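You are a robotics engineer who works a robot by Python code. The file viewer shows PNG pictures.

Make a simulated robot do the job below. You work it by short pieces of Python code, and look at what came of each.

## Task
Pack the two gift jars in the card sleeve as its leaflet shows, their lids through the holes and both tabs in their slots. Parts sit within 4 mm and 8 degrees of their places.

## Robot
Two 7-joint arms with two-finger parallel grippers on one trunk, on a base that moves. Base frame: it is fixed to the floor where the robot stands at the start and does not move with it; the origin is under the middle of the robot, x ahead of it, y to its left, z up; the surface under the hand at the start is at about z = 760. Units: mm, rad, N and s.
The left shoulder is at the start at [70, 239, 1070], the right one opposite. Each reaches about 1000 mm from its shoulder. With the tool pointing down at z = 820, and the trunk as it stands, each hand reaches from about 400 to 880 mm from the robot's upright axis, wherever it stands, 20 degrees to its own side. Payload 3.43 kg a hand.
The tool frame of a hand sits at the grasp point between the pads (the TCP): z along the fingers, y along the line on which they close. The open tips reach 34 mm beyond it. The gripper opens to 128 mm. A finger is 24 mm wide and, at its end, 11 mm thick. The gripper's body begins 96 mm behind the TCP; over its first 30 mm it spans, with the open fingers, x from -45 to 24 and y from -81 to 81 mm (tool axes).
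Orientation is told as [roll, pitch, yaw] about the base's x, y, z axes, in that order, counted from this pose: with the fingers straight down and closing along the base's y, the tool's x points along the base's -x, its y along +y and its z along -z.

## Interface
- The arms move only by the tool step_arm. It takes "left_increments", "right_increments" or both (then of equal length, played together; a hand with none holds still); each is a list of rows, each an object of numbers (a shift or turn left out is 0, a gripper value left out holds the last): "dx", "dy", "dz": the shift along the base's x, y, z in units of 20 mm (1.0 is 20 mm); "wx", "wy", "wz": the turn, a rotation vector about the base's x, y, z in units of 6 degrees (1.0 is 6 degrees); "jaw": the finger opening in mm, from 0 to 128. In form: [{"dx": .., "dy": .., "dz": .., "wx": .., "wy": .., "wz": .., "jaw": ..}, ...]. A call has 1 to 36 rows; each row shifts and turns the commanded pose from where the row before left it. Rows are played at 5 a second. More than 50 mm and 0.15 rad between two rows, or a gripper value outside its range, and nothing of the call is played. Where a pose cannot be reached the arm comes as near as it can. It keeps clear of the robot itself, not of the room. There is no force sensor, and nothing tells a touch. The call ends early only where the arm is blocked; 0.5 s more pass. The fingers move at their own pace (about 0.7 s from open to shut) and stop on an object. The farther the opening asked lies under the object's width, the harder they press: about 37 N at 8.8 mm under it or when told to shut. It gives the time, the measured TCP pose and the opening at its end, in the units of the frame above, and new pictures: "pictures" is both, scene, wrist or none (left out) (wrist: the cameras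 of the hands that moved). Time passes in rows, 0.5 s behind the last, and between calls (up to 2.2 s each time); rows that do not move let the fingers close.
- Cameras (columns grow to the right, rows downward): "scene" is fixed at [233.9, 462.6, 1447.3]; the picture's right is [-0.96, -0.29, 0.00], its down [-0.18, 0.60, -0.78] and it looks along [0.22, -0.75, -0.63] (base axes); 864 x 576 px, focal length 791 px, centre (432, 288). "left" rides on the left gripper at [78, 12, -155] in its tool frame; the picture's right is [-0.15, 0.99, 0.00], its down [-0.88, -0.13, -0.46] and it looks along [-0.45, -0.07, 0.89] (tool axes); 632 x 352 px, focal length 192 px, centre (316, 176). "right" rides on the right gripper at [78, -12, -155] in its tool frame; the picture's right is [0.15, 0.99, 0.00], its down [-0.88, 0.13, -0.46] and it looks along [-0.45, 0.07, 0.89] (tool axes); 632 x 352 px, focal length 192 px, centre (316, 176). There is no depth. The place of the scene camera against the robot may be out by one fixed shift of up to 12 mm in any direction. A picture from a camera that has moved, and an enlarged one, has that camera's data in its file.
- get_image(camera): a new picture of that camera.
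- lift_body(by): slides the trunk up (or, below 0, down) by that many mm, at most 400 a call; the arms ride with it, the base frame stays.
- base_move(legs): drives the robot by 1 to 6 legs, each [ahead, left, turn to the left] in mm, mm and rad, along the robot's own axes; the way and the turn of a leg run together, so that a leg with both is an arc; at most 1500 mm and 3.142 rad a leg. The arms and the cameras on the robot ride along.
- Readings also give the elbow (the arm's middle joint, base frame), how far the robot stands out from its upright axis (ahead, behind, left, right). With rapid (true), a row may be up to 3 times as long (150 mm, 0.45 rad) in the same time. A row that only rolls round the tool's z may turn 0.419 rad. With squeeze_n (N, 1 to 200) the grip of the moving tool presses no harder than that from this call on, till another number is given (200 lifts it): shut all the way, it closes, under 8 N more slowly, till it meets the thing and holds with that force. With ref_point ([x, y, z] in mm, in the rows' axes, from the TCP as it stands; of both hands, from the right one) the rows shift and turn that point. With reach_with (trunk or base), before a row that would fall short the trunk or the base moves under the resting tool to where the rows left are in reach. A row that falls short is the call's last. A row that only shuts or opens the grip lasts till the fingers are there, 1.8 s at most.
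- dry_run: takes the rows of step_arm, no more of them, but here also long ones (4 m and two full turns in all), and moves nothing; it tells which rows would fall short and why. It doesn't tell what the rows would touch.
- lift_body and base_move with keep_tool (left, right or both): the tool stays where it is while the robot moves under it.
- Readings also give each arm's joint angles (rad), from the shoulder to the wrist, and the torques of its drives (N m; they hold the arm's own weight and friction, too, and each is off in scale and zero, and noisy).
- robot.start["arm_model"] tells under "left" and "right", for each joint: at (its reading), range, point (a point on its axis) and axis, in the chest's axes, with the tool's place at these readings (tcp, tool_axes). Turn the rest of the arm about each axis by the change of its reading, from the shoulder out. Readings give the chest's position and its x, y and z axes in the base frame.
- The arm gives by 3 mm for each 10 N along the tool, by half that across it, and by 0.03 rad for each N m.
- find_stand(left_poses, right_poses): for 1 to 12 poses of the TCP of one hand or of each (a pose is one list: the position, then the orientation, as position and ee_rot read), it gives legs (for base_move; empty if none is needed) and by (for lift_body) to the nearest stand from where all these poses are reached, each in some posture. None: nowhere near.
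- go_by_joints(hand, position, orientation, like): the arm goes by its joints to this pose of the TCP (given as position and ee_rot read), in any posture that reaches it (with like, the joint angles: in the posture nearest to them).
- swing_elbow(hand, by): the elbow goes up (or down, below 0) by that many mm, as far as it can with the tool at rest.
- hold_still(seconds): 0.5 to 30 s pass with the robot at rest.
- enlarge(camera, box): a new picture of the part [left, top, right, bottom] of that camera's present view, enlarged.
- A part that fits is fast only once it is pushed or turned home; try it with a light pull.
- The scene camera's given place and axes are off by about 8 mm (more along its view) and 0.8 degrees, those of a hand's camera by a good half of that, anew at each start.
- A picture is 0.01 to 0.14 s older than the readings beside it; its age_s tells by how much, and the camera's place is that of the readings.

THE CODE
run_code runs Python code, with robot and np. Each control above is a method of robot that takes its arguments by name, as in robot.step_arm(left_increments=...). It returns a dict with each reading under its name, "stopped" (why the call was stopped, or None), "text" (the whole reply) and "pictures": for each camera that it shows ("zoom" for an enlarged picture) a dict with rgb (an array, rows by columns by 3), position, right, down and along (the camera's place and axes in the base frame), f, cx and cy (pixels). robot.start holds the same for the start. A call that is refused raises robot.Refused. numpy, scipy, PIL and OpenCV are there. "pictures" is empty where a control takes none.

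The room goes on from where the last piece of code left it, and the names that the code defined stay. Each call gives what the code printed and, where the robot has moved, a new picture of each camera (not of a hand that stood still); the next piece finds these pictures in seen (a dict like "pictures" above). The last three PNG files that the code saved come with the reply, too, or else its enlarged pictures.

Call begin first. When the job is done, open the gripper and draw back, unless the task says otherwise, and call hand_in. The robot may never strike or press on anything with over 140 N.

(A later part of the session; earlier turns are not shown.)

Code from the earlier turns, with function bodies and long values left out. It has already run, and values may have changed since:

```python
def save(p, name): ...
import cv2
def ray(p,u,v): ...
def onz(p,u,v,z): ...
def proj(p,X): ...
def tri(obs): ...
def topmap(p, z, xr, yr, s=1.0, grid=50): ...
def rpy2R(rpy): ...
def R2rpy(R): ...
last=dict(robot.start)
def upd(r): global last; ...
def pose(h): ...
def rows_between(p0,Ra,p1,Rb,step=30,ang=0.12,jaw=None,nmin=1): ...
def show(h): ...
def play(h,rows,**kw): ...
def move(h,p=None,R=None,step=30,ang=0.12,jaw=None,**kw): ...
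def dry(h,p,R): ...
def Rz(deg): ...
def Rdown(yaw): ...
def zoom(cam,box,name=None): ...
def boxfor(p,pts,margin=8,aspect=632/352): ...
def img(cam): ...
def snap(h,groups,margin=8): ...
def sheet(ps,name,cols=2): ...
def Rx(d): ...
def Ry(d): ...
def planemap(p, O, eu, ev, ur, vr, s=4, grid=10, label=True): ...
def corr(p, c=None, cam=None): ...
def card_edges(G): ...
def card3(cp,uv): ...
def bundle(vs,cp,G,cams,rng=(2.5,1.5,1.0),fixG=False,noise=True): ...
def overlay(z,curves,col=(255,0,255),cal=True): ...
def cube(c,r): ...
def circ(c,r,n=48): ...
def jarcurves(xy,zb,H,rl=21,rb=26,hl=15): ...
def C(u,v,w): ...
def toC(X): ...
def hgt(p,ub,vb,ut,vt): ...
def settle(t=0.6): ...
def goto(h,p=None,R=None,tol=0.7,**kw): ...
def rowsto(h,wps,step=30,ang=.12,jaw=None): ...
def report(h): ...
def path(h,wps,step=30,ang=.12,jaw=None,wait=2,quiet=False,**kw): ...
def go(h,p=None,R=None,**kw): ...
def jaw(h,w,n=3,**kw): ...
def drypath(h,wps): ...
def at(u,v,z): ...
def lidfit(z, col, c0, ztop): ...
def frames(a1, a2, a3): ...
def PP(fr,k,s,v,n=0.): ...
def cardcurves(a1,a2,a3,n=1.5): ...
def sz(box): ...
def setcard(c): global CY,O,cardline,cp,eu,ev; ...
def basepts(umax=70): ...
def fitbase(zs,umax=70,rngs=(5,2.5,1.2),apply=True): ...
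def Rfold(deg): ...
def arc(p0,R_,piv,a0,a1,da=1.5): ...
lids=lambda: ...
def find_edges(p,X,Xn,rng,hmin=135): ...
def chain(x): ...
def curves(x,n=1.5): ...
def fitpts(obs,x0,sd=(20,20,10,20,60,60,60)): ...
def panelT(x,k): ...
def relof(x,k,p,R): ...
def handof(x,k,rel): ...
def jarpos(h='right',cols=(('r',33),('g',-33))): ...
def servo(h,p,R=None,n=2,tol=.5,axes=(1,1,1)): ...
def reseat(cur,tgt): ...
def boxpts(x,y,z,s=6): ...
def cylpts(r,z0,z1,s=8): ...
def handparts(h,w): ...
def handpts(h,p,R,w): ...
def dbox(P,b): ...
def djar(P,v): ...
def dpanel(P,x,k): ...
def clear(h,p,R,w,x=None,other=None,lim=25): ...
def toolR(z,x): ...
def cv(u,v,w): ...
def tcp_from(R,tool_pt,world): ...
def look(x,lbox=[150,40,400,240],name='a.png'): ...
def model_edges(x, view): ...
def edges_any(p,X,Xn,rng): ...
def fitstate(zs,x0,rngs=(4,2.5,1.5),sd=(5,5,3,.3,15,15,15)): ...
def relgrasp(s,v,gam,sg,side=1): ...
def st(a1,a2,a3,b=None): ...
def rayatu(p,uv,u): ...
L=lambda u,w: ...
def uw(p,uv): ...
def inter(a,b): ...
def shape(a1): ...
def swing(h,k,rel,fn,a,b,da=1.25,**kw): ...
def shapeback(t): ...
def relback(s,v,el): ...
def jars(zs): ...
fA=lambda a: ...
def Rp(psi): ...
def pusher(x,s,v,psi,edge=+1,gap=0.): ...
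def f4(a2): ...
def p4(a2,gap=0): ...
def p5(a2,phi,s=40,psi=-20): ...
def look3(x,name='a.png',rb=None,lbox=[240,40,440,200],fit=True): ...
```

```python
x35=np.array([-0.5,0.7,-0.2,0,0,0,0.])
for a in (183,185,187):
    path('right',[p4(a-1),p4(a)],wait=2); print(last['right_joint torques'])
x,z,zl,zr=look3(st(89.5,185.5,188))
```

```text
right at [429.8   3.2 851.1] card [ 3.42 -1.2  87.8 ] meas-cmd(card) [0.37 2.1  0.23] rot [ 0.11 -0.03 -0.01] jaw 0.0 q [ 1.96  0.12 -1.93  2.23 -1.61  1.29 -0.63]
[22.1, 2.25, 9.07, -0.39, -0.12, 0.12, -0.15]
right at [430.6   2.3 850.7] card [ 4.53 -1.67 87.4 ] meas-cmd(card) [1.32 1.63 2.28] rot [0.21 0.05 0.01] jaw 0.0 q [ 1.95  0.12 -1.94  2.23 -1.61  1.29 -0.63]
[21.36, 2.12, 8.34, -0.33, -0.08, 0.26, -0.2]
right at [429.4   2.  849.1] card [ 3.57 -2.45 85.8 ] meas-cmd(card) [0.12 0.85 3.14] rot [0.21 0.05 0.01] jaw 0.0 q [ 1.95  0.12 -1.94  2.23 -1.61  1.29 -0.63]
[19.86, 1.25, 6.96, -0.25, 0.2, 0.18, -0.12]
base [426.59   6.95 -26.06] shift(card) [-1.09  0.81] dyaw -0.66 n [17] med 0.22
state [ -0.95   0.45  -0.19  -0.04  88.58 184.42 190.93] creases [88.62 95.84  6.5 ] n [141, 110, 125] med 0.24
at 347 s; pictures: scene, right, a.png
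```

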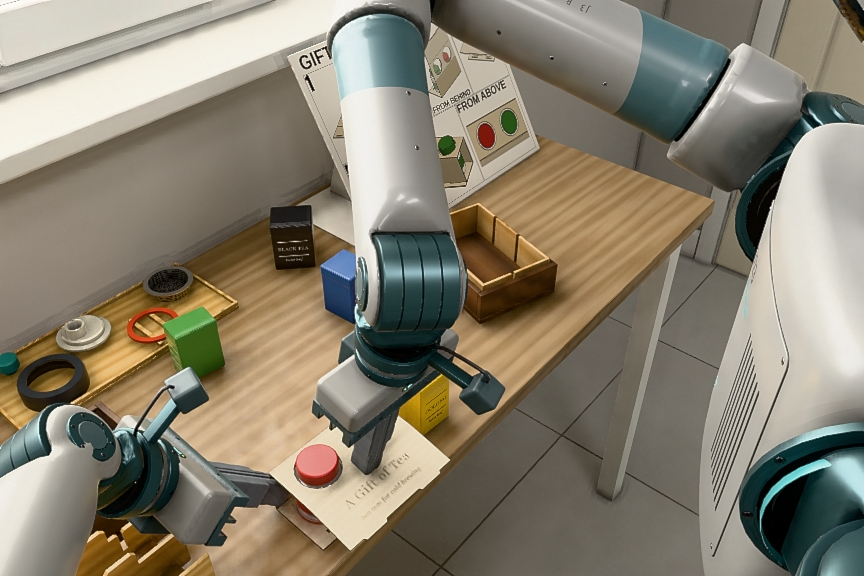

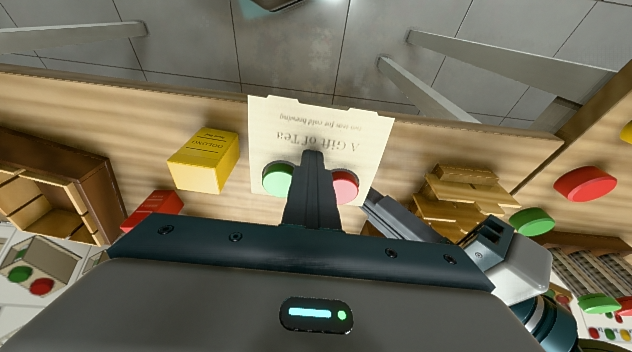

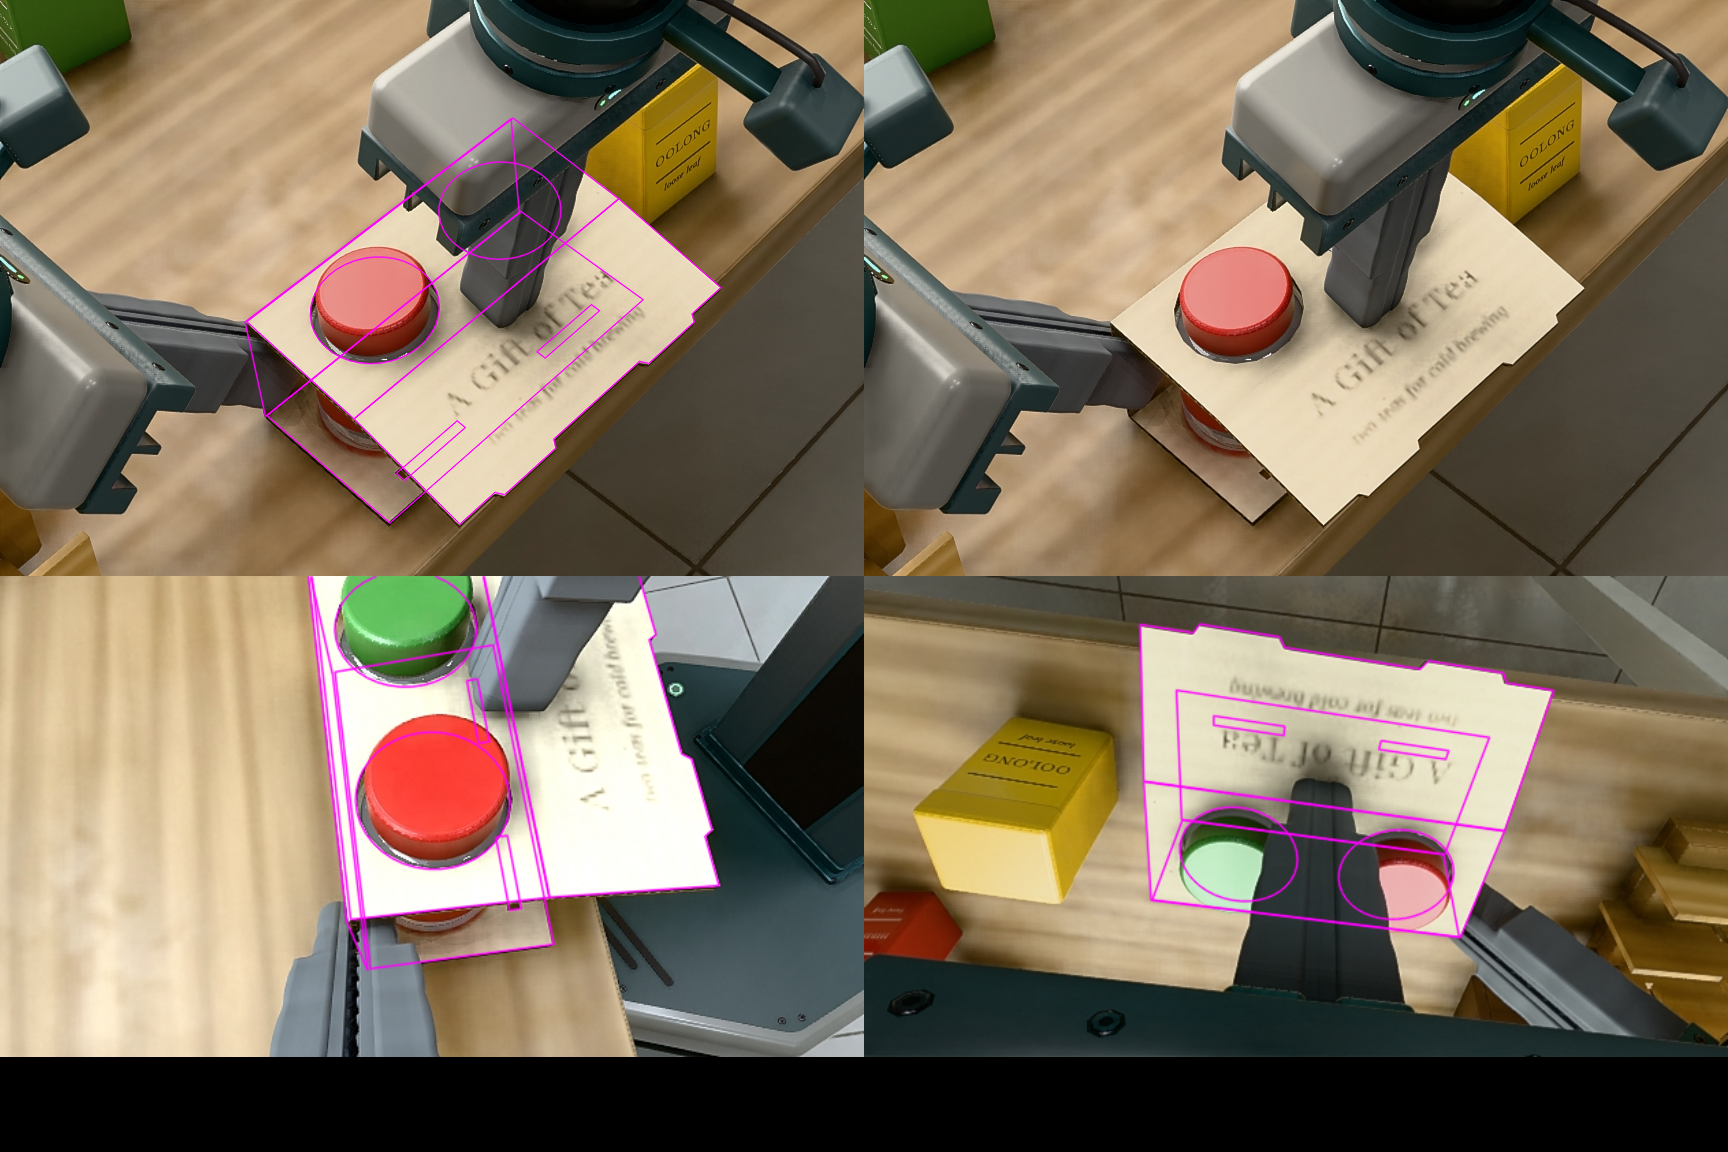

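```python
settle(2)
path('right',[p4(a) for a in np.arange(185,147,-1.6)],wait=3); report('left')
x,z,zl,zr=look3(st(89.5,159,160))
```

```text
right at [443.7  -4.5 890.9] card [ 19.28  -2.19 127.6 ] meas-cmd(card) [-0.46  1.15  0.25] rot [-0.39 -0.16  0.12] jaw 0.0 q [ 1.96  0.25 -1.85  2.15 -1.41  1.28 -0.87]
left at [527.5  51.6 809.9] card [70.91 84.44 46.6 ] meas-cmd(card) [-0.83  0.47  0.12] rot [0.07 0.26 0.01] jaw 1.8 q [ 1.51  0.66 -1.74  1.8   2.13 -0.97  2.01]
base [426.12   7.17 -26.69] shift(card) [-1.61  0.81] dyaw -1.29 n [16] med 0.47
state [ -0.34   0.56  -0.12   0.51  89.08 175.44 145.17] creases [ 88.57  86.36 -30.27] n [105, 81, 94] med 0.19
at 354 s; pictures: scene, right, a.png
```

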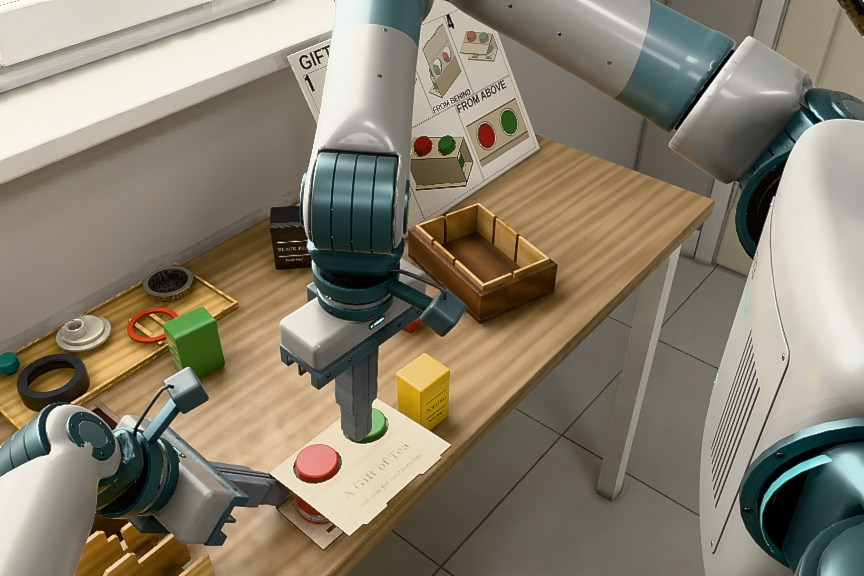

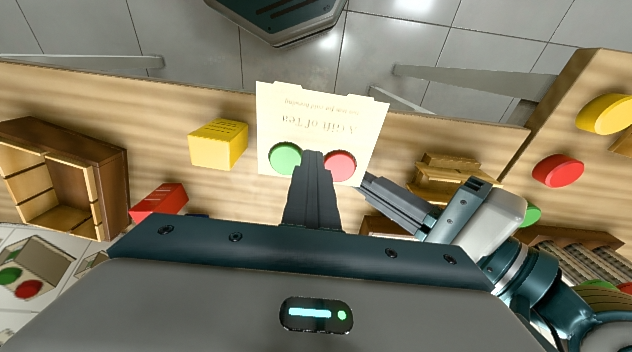

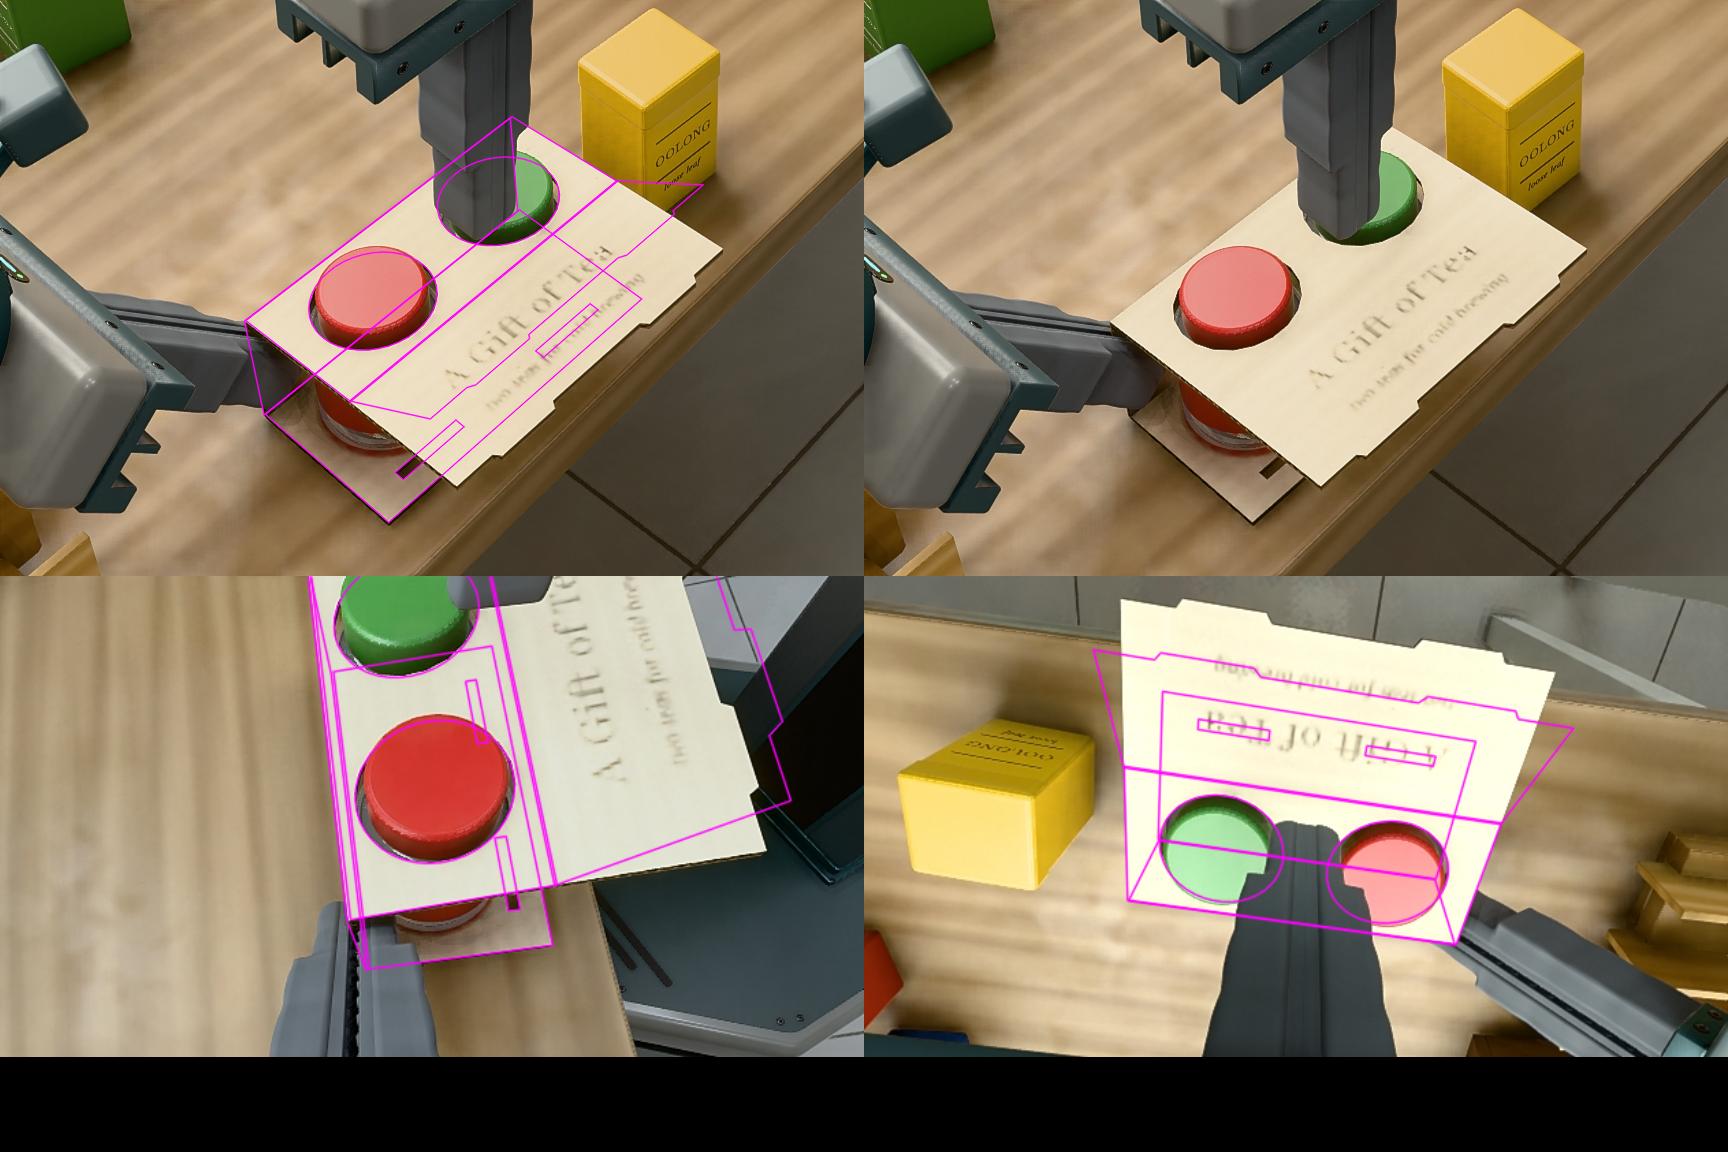

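```python
x=fitstate([z,zl,zr],st(89.5,175,177),rngs=(3,2,1.5),sd=(1,1,1,.1,4,6,8))
S5=33
def q5(a2,phi,gap=0,s=None,a1=89.3): return pusher(st(a1,a2,phi),S5 if s is None else s,-3,np.interp(phi,[176,215],[10,-20]),-1,gap)
seq=[(175+9*t,176+13*t) for t in np.linspace(0,1,9)]+[(184,ph) for ph in np.arange(191,230.1,1.95)]
print(clear('right',*q5(175,176,8),0,st(89.3,175,176),('left',*pose('left'),2),25))
drypath('right',[q5(175,176,20),q5(184,189),q5(184,215),q5(184,240),q5(176,258),q5(176,272),q5(182,272)])
path('right',[q5(175,176,22),q5(175,176,3)],step=6,ang=.05,wait=1)
path('right',[q5(*a) for a in seq],wait=3); report('left')
x,z,zl,zr=look3(st(89.3,184,230))
```

```text
state [ -0.34   0.57  -0.1    0.56  89.2  175.42 176.87] creases [88.65 86.22  1.45] n [158, 110, 138] med 0.14
fing/p3:7 body/o_cam:22
7 every row is in reach
right at [402.7  16.  865. ] card [-26.55  -1.26 101.7 ] meas-cmd(card) [-0.33  0.97 -0.51] rot [ 0.12 -0.15  0.22] jaw 0.0 q [ 1.82  0.28 -1.8   2.13 -1.31  1.2  -0.94]
right at [396.9  18.2 819.6] card [-32.74  -1.76  56.3 ] meas-cmd(card) [-0.13  0.5   1.88] rot [-0.07  0.23  0.42] jaw 0.0 q [ 1.92 -0.04 -1.98  2.29 -1.73  1.35 -0.4 ]
left at [527.7  51.8 810. ] card [71.  84.7 46.7] meas-cmd(card) [-0.74  0.74  0.22] rot [0.04 0.32 0.15] jaw 1.8 q [ 1.51  0.66 -1.74  1.8   2.13 -0.97  2.02]
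base [427.7    5.85 -24.42] shift(card) [0.38 0.3 ] dyaw 0.98 n [2] med 0.0
state [ -3.27   0.12   0.16  -0.    85.61 183.51 227.84] creases [85.62 97.89 44.34] n [120, 124, 106] med 0.29
at 364 s; pictures: scene, right, a.png
```

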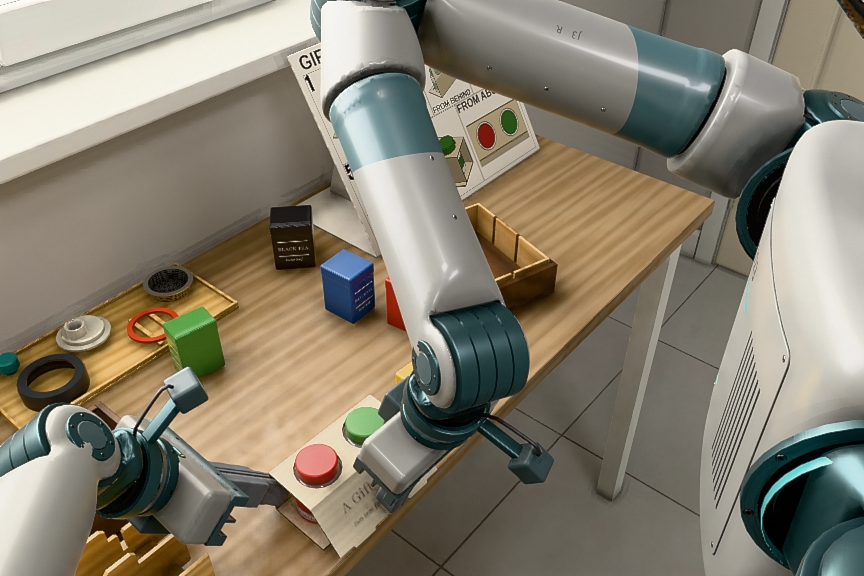

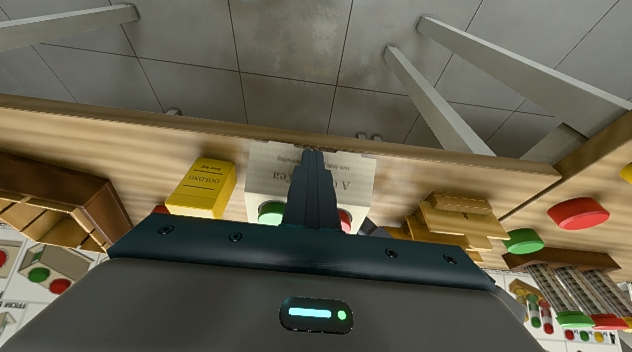

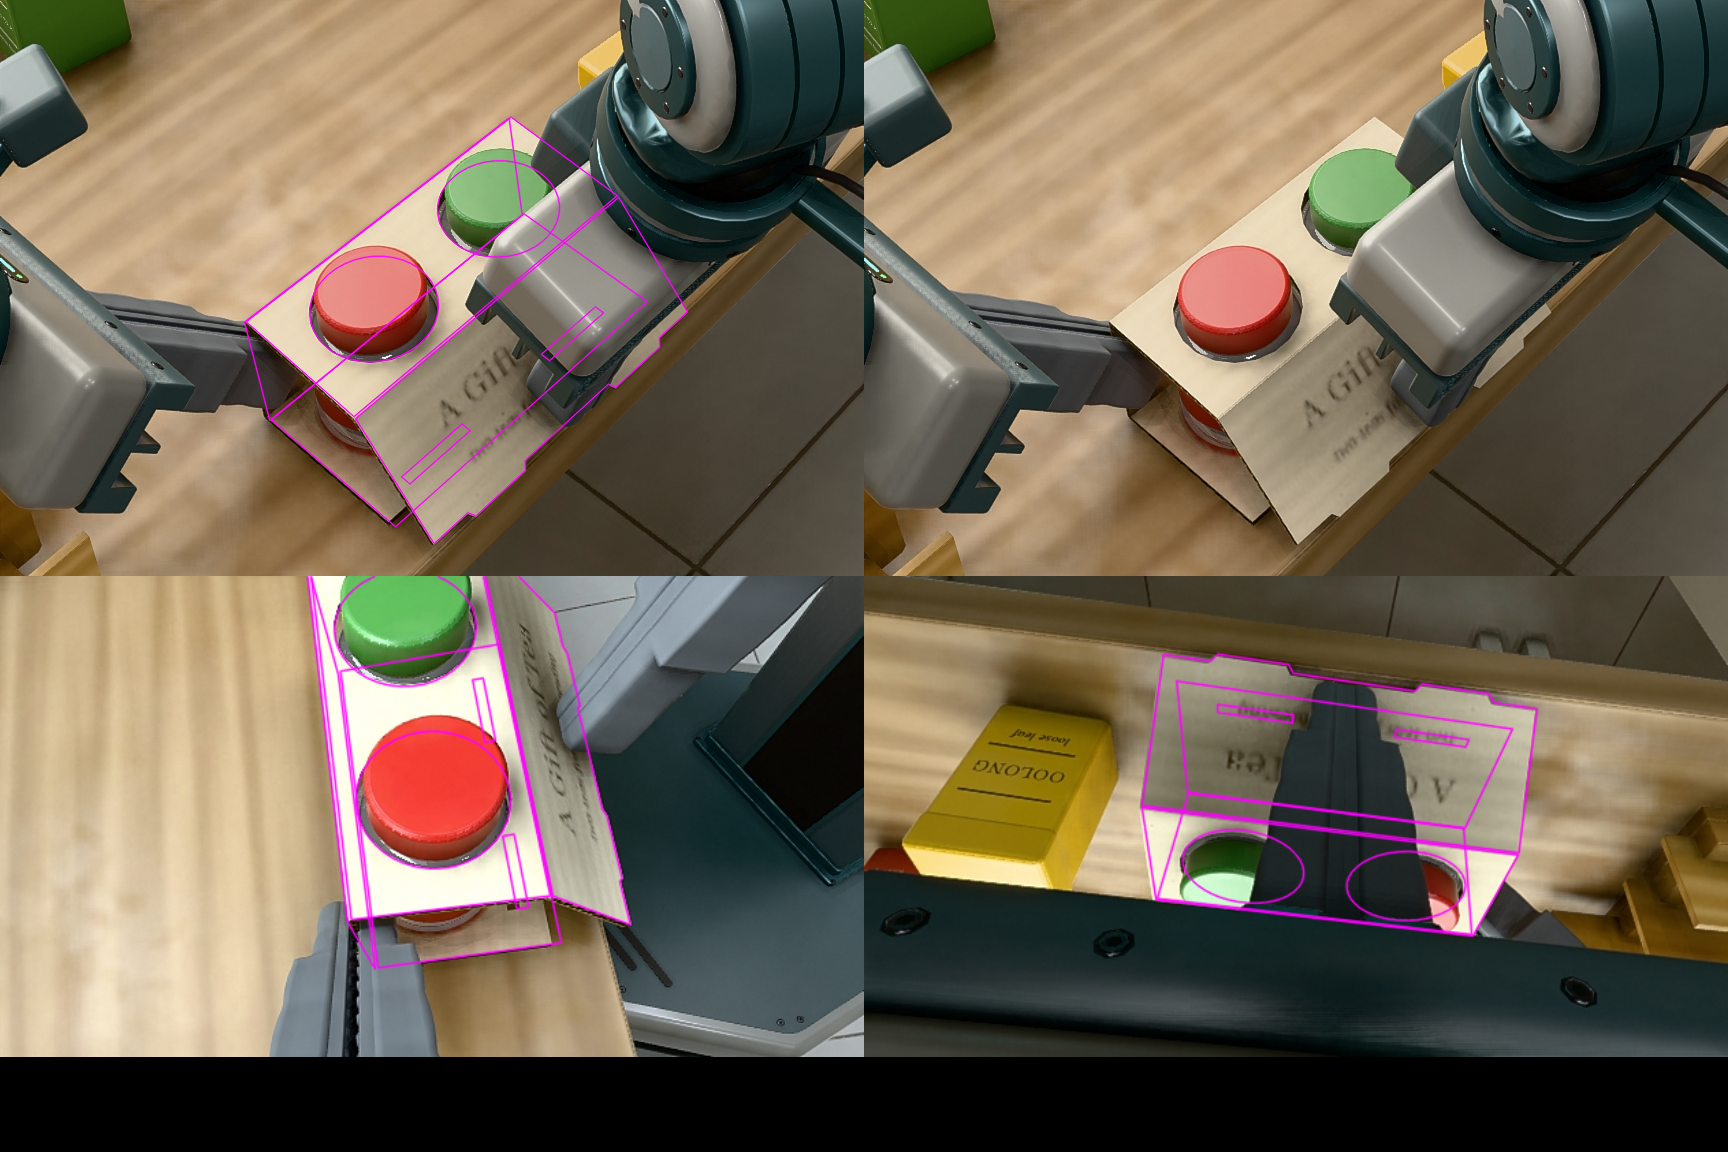

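```python
def look5(x,name='a.png',fit=True):
    z=sz([260,400,440,570]); zl=zoom('left',[290,60,420,190]); zl['hand']='left'
    _,zz=snap('right',[np.array([C(u,v,w) for u in (-20,15) for v in (-72,72) for w in (-3,50)])],2); zr=zz[0]
    if fit:
        x=np.array(x,float); x[:4]=x35[:4]; x=fitstate([z,zl,zr],x,rngs=(3,2,1.2),sd=(.03,.1,.03,.01,.5,6,8))
    big=lambda im:cv2.resize(im,(864,481),interpolation=cv2.INTER_CUBIC)
    sheet([overlay(z,curves(x,-1.25)),z,big(zl['rgb']),big(zr['rgb'])],name); return x,z,zl,zr
seq=[(np.interp(ph,[230,238,254],[184,183,175.5]),ph) for ph in np.arange(231.5,254.1,1.5)]
path('right',[q5(*a) for a in seq],wait=3); report('left')
x,z,zl,zr=look5(st(88.8,178,252))
print('tab end',toC(chain(x)(3,58.,0.,0.)))
```

```text
right at [405.6  14.3 819.5] card [-23.2   -1.55  56.2 ] meas-cmd(card) [-2.51  0.75 -0.13] rot [0.1  0.59 0.48] jaw 0.0 q [ 1.92 -0.01 -1.99  2.28 -1.73  1.34 -0.43]
left at [528.1  52.1 810.6] card [71.23 85.14 47.3 ] meas-cmd(card) [-0.5   1.18  0.82] rot [-0.02  0.2   0.55] jaw 1.9 q [ 1.52  0.67 -1.74  1.8   2.12 -0.97  2.02]
state [ -0.5    0.24   1.02   0.    87.36 182.24 248.13] creases [87.36 94.87 65.9 ] n [83, 76, 52] med 0.45
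tab end [-7.93  0.11 -0.71]
at 367 s; pictures: scene, right, a.png
```

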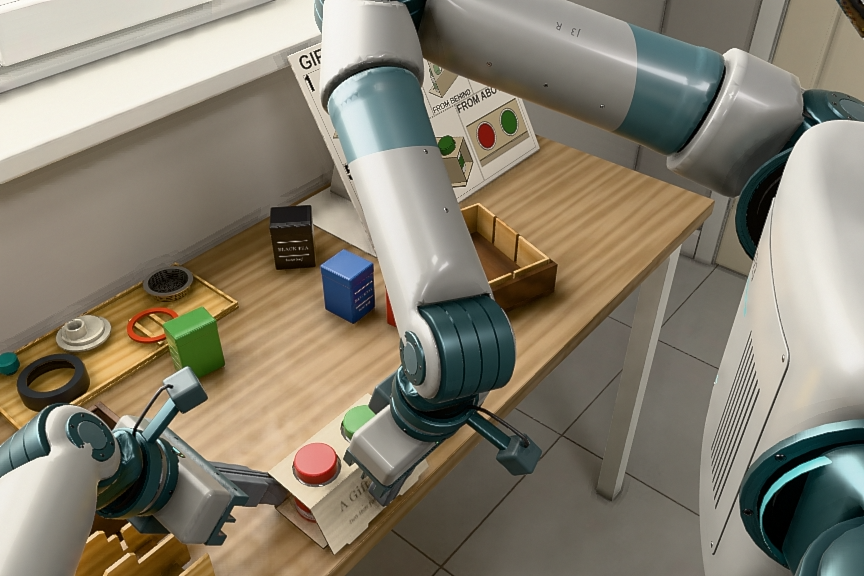

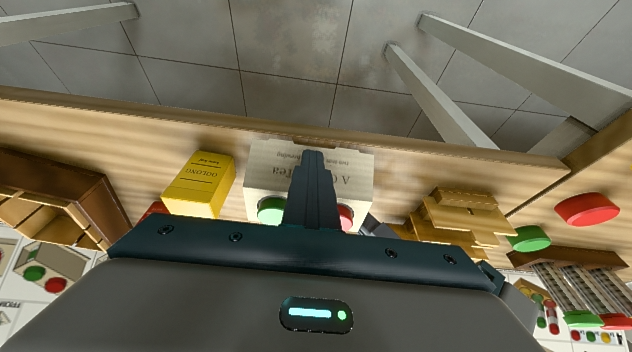

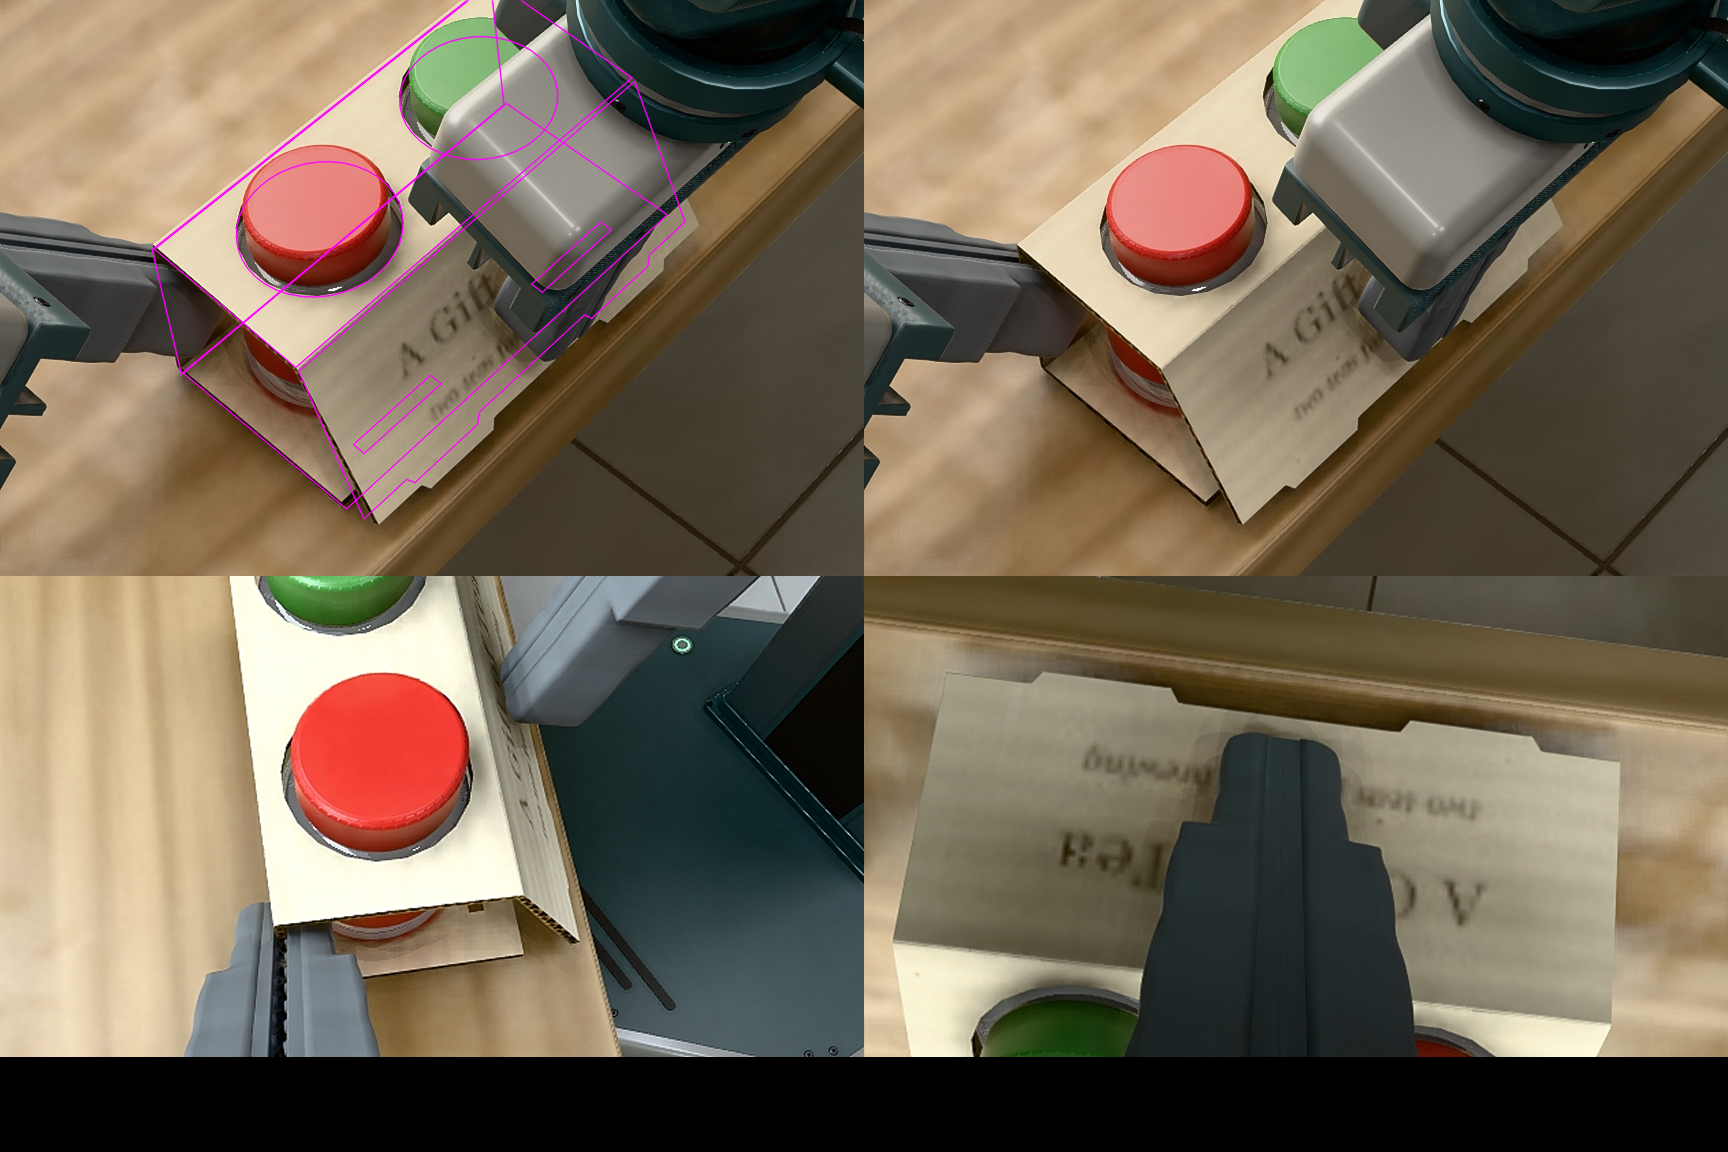

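```python
zl['hand']='left'
sc=632/864
obs=[(z,(3,55,70.1,-1.25),(378,523)),(z,(3,0,70.1,-1.25),(299,368)),(z,(2,0,70.1,-1.25),(154,246)),(z,(0,0,70.1,1.5),(342,501)),(z,(3,55,-70.1,-1.25),(698,224)),
(zr,(3,55,-70.1,-1.25),((946-864)*sc,(672-576)*sc)),(zr,(3,55,70.1,-1.25),((1620-864)*sc,(762-576)*sc)),(zr,(3,0,-70.1,-1.25),((893-864)*sc,(940-576)*sc)),(zr,(3,0,70.1,-1.25),((1610-864)*sc,(1024-576)*sc)),
(zl,(3,55,70.1,-1.25),(579*sc,(941-576)*sc)),(zl,(3,0,70.1,-1.25),(521*sc,(896-576)*sc)),(zl,(2,0,70.1,-1.25),(273*sc,(925-576)*sc)),(zl,(0,0,70.1,1.5),(522*sc,(954-576)*sc))]
x=fitpts(obs,[0,0,0,0,89,183,243],sd=(3,3,2,.05,3,10,10))
F=chain(x); print('tab end',toC(F(3,58.,0.,0.)),'crease3',toC(F(3,0.,0.,0.)))
p,R=pose('right'); o,M=panelT(x,3); print('finger edge in panel',M.T@(p+R@[-11.5,0,33.5]-o))
print(last['right_joint torques'],last['left_joint torques'])
sheet([overlay(z,curves(x,-1.25)),overlay(zl,curves(x,-1.25)),overlay(zr,curves(x,-1.25))],'a.png')
```

```text
state [  2.21  -0.29   1.31  -0.    88.65 183.48 240.24] rel [88.65 94.83 56.76] res 3.393110817417096
tab end [-13.62  -0.65   1.52] crease3 [15.16  0.01 51.87]
finger edge in panel [28.49 -1.08 -2.61]
[23.56, 3.19, 8.24, -1.04, -0.66, 1.01, -0.1] [25.12, 0.85, 6.02, 1.4, 0.84, -0.47, -0.07]
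at 367 s; pictures: a.png
```

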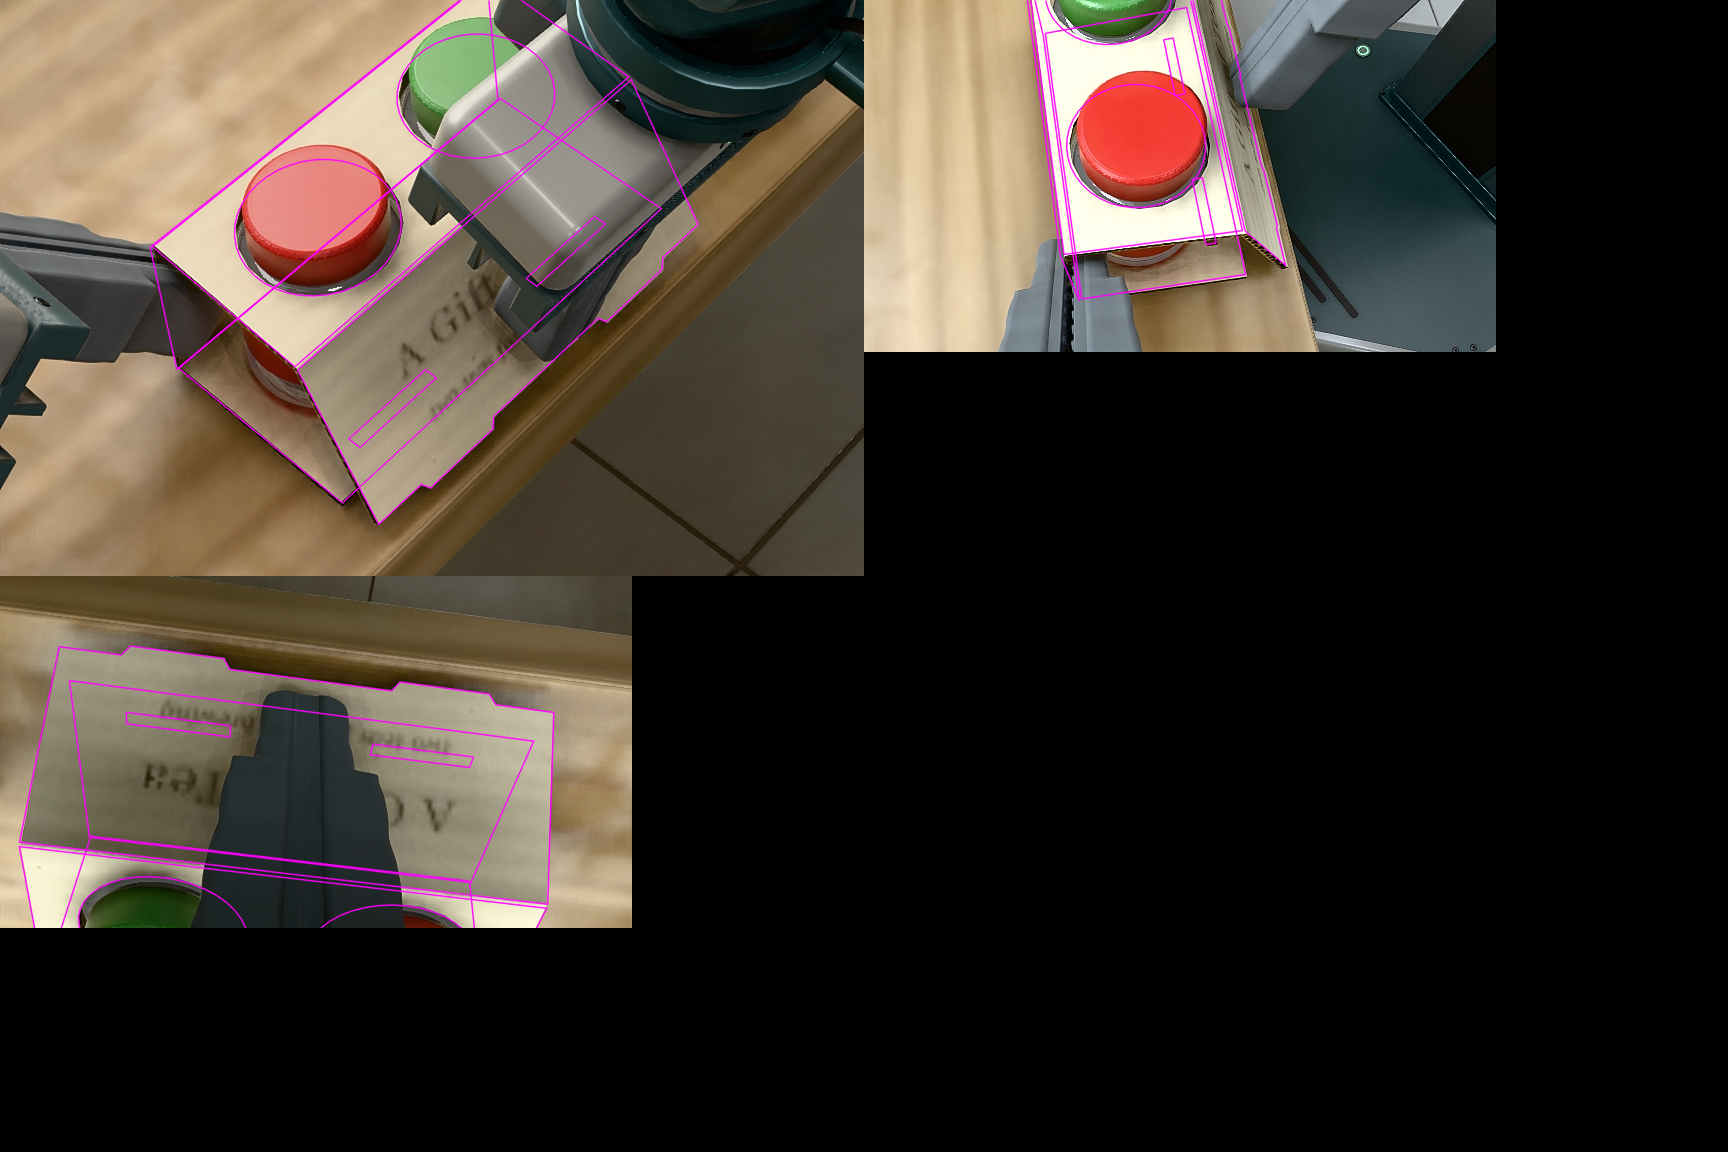

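```python
path('right',[q5(178,ph,0,30) for ph in np.arange(248,211,-3)],wait=3); report('left')
x,z,zl,zr=look5(st(89,176,224),fit=False)
```

```text
right at [394.8  19.9 836.2] card [-35.36  -1.13  72.9 ] meas-cmd(card) [0.16 1.12 1.74] rot [-0.13  0.24  0.41] jaw 0.0 q [ 1.94 -0.01 -1.95  2.28 -1.67  1.33 -0.44]
left at [527.8  51.4 809.5] card [71.26 84.38 46.2 ] meas-cmd(card) [-0.47  0.42 -0.28] rot [-0.03  0.3   0.07] jaw 1.8 q [ 1.51  0.66 -1.75  1.8   2.12 -0.97  2.01]
at 371 s; pictures: scene, right, a.png
```

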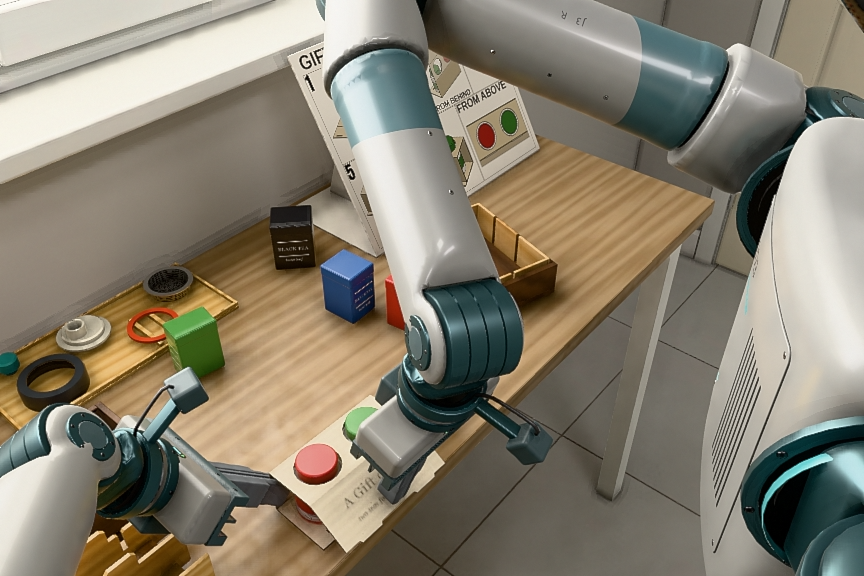

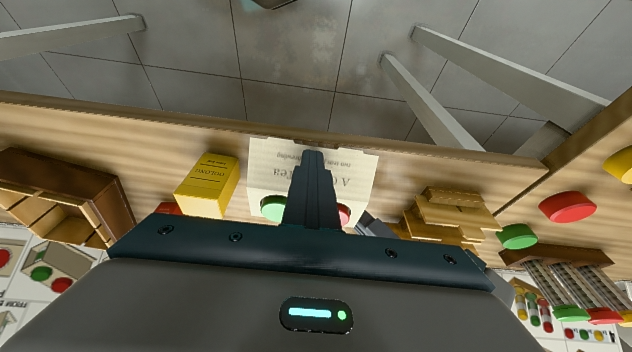

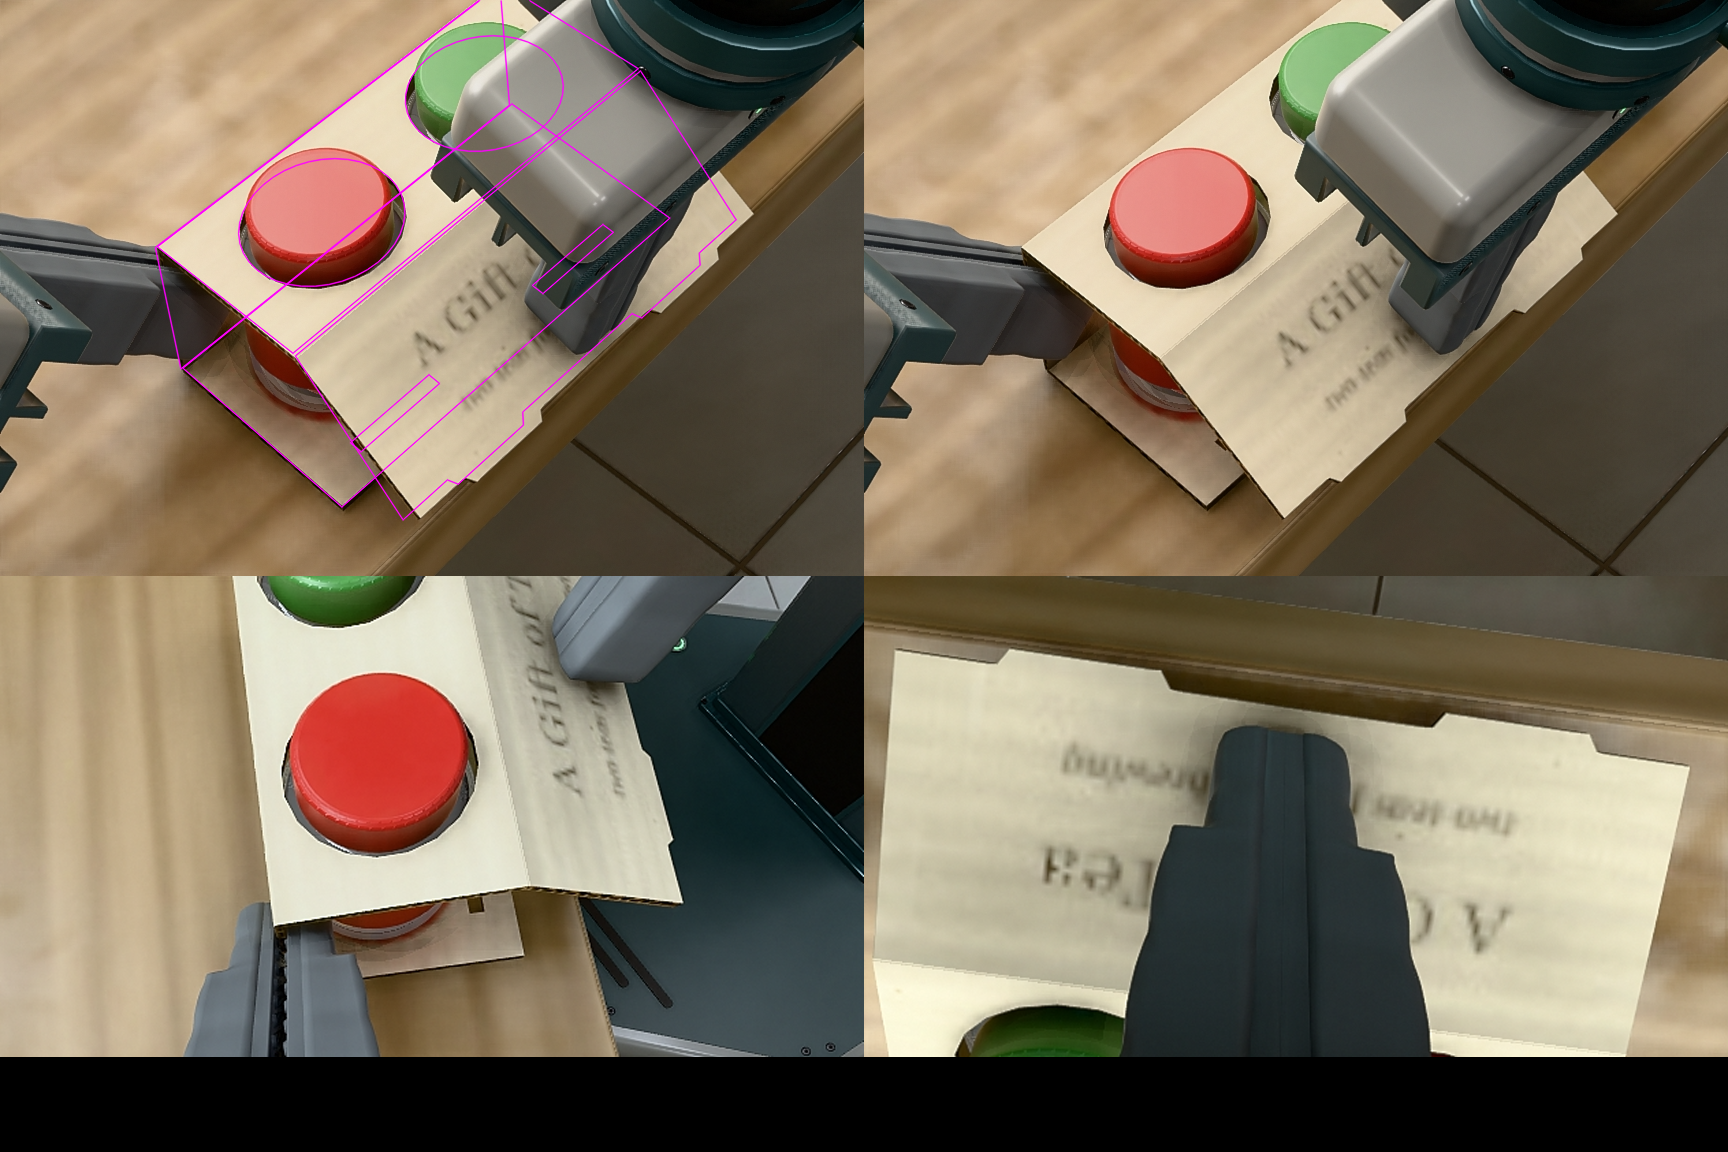

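```python
def r5(a2,phi,s,gap=0,a1=89.2,v=35,psi=-12,b=None): return pusher(st(a1,a2,phi,b),s,v,psi,-1,gap)
oth=('left',*pose('left'),2)
for a in ((176,208,34,10),(184,240,34,0),(176,272,26,0)): print(clear('right',*r5(*a),0,st(89,a[0],a[1]),oth,30))
drypath('right',[r5(176,208,34,12),r5(184,240,34),r5(176,272,26)])
path('right',[q5(176,206,8,30)],step=3,wait=0,quiet=True)
path('right',[r5(176,206,34,12)],step=6,ang=.04,wait=3)
x,z,zl,zr=look5(st(89,176,212))
```

```text
fing/p3:9
fing/p3:-1 fing/Rjar:21 fing/table:22 body/o_body:22 fing/p0:23 fing/p2:23
fing/p3:-1 fing/Rjar:4 fing/p2:5 body/o_body:27 body/o_cam:27 fing/p0:30
3 every row is in reach
right at [405.   57.5 851.6] card [-42.28  37.21  88.3 ] meas-cmd(card) [0.24 1.43 1.27] rot [-0.07  0.12  0.46] jaw 0.0 q [ 1.92 -0.   -1.88  2.16 -1.56  1.3  -0.58]
state [  0.18   0.84   0.09   0.    88.84 174.97 208.94] creases [88.84 86.13 33.97] n [107, 100, 79] med 0.38
at 374 s; pictures: scene, right, a.png
```

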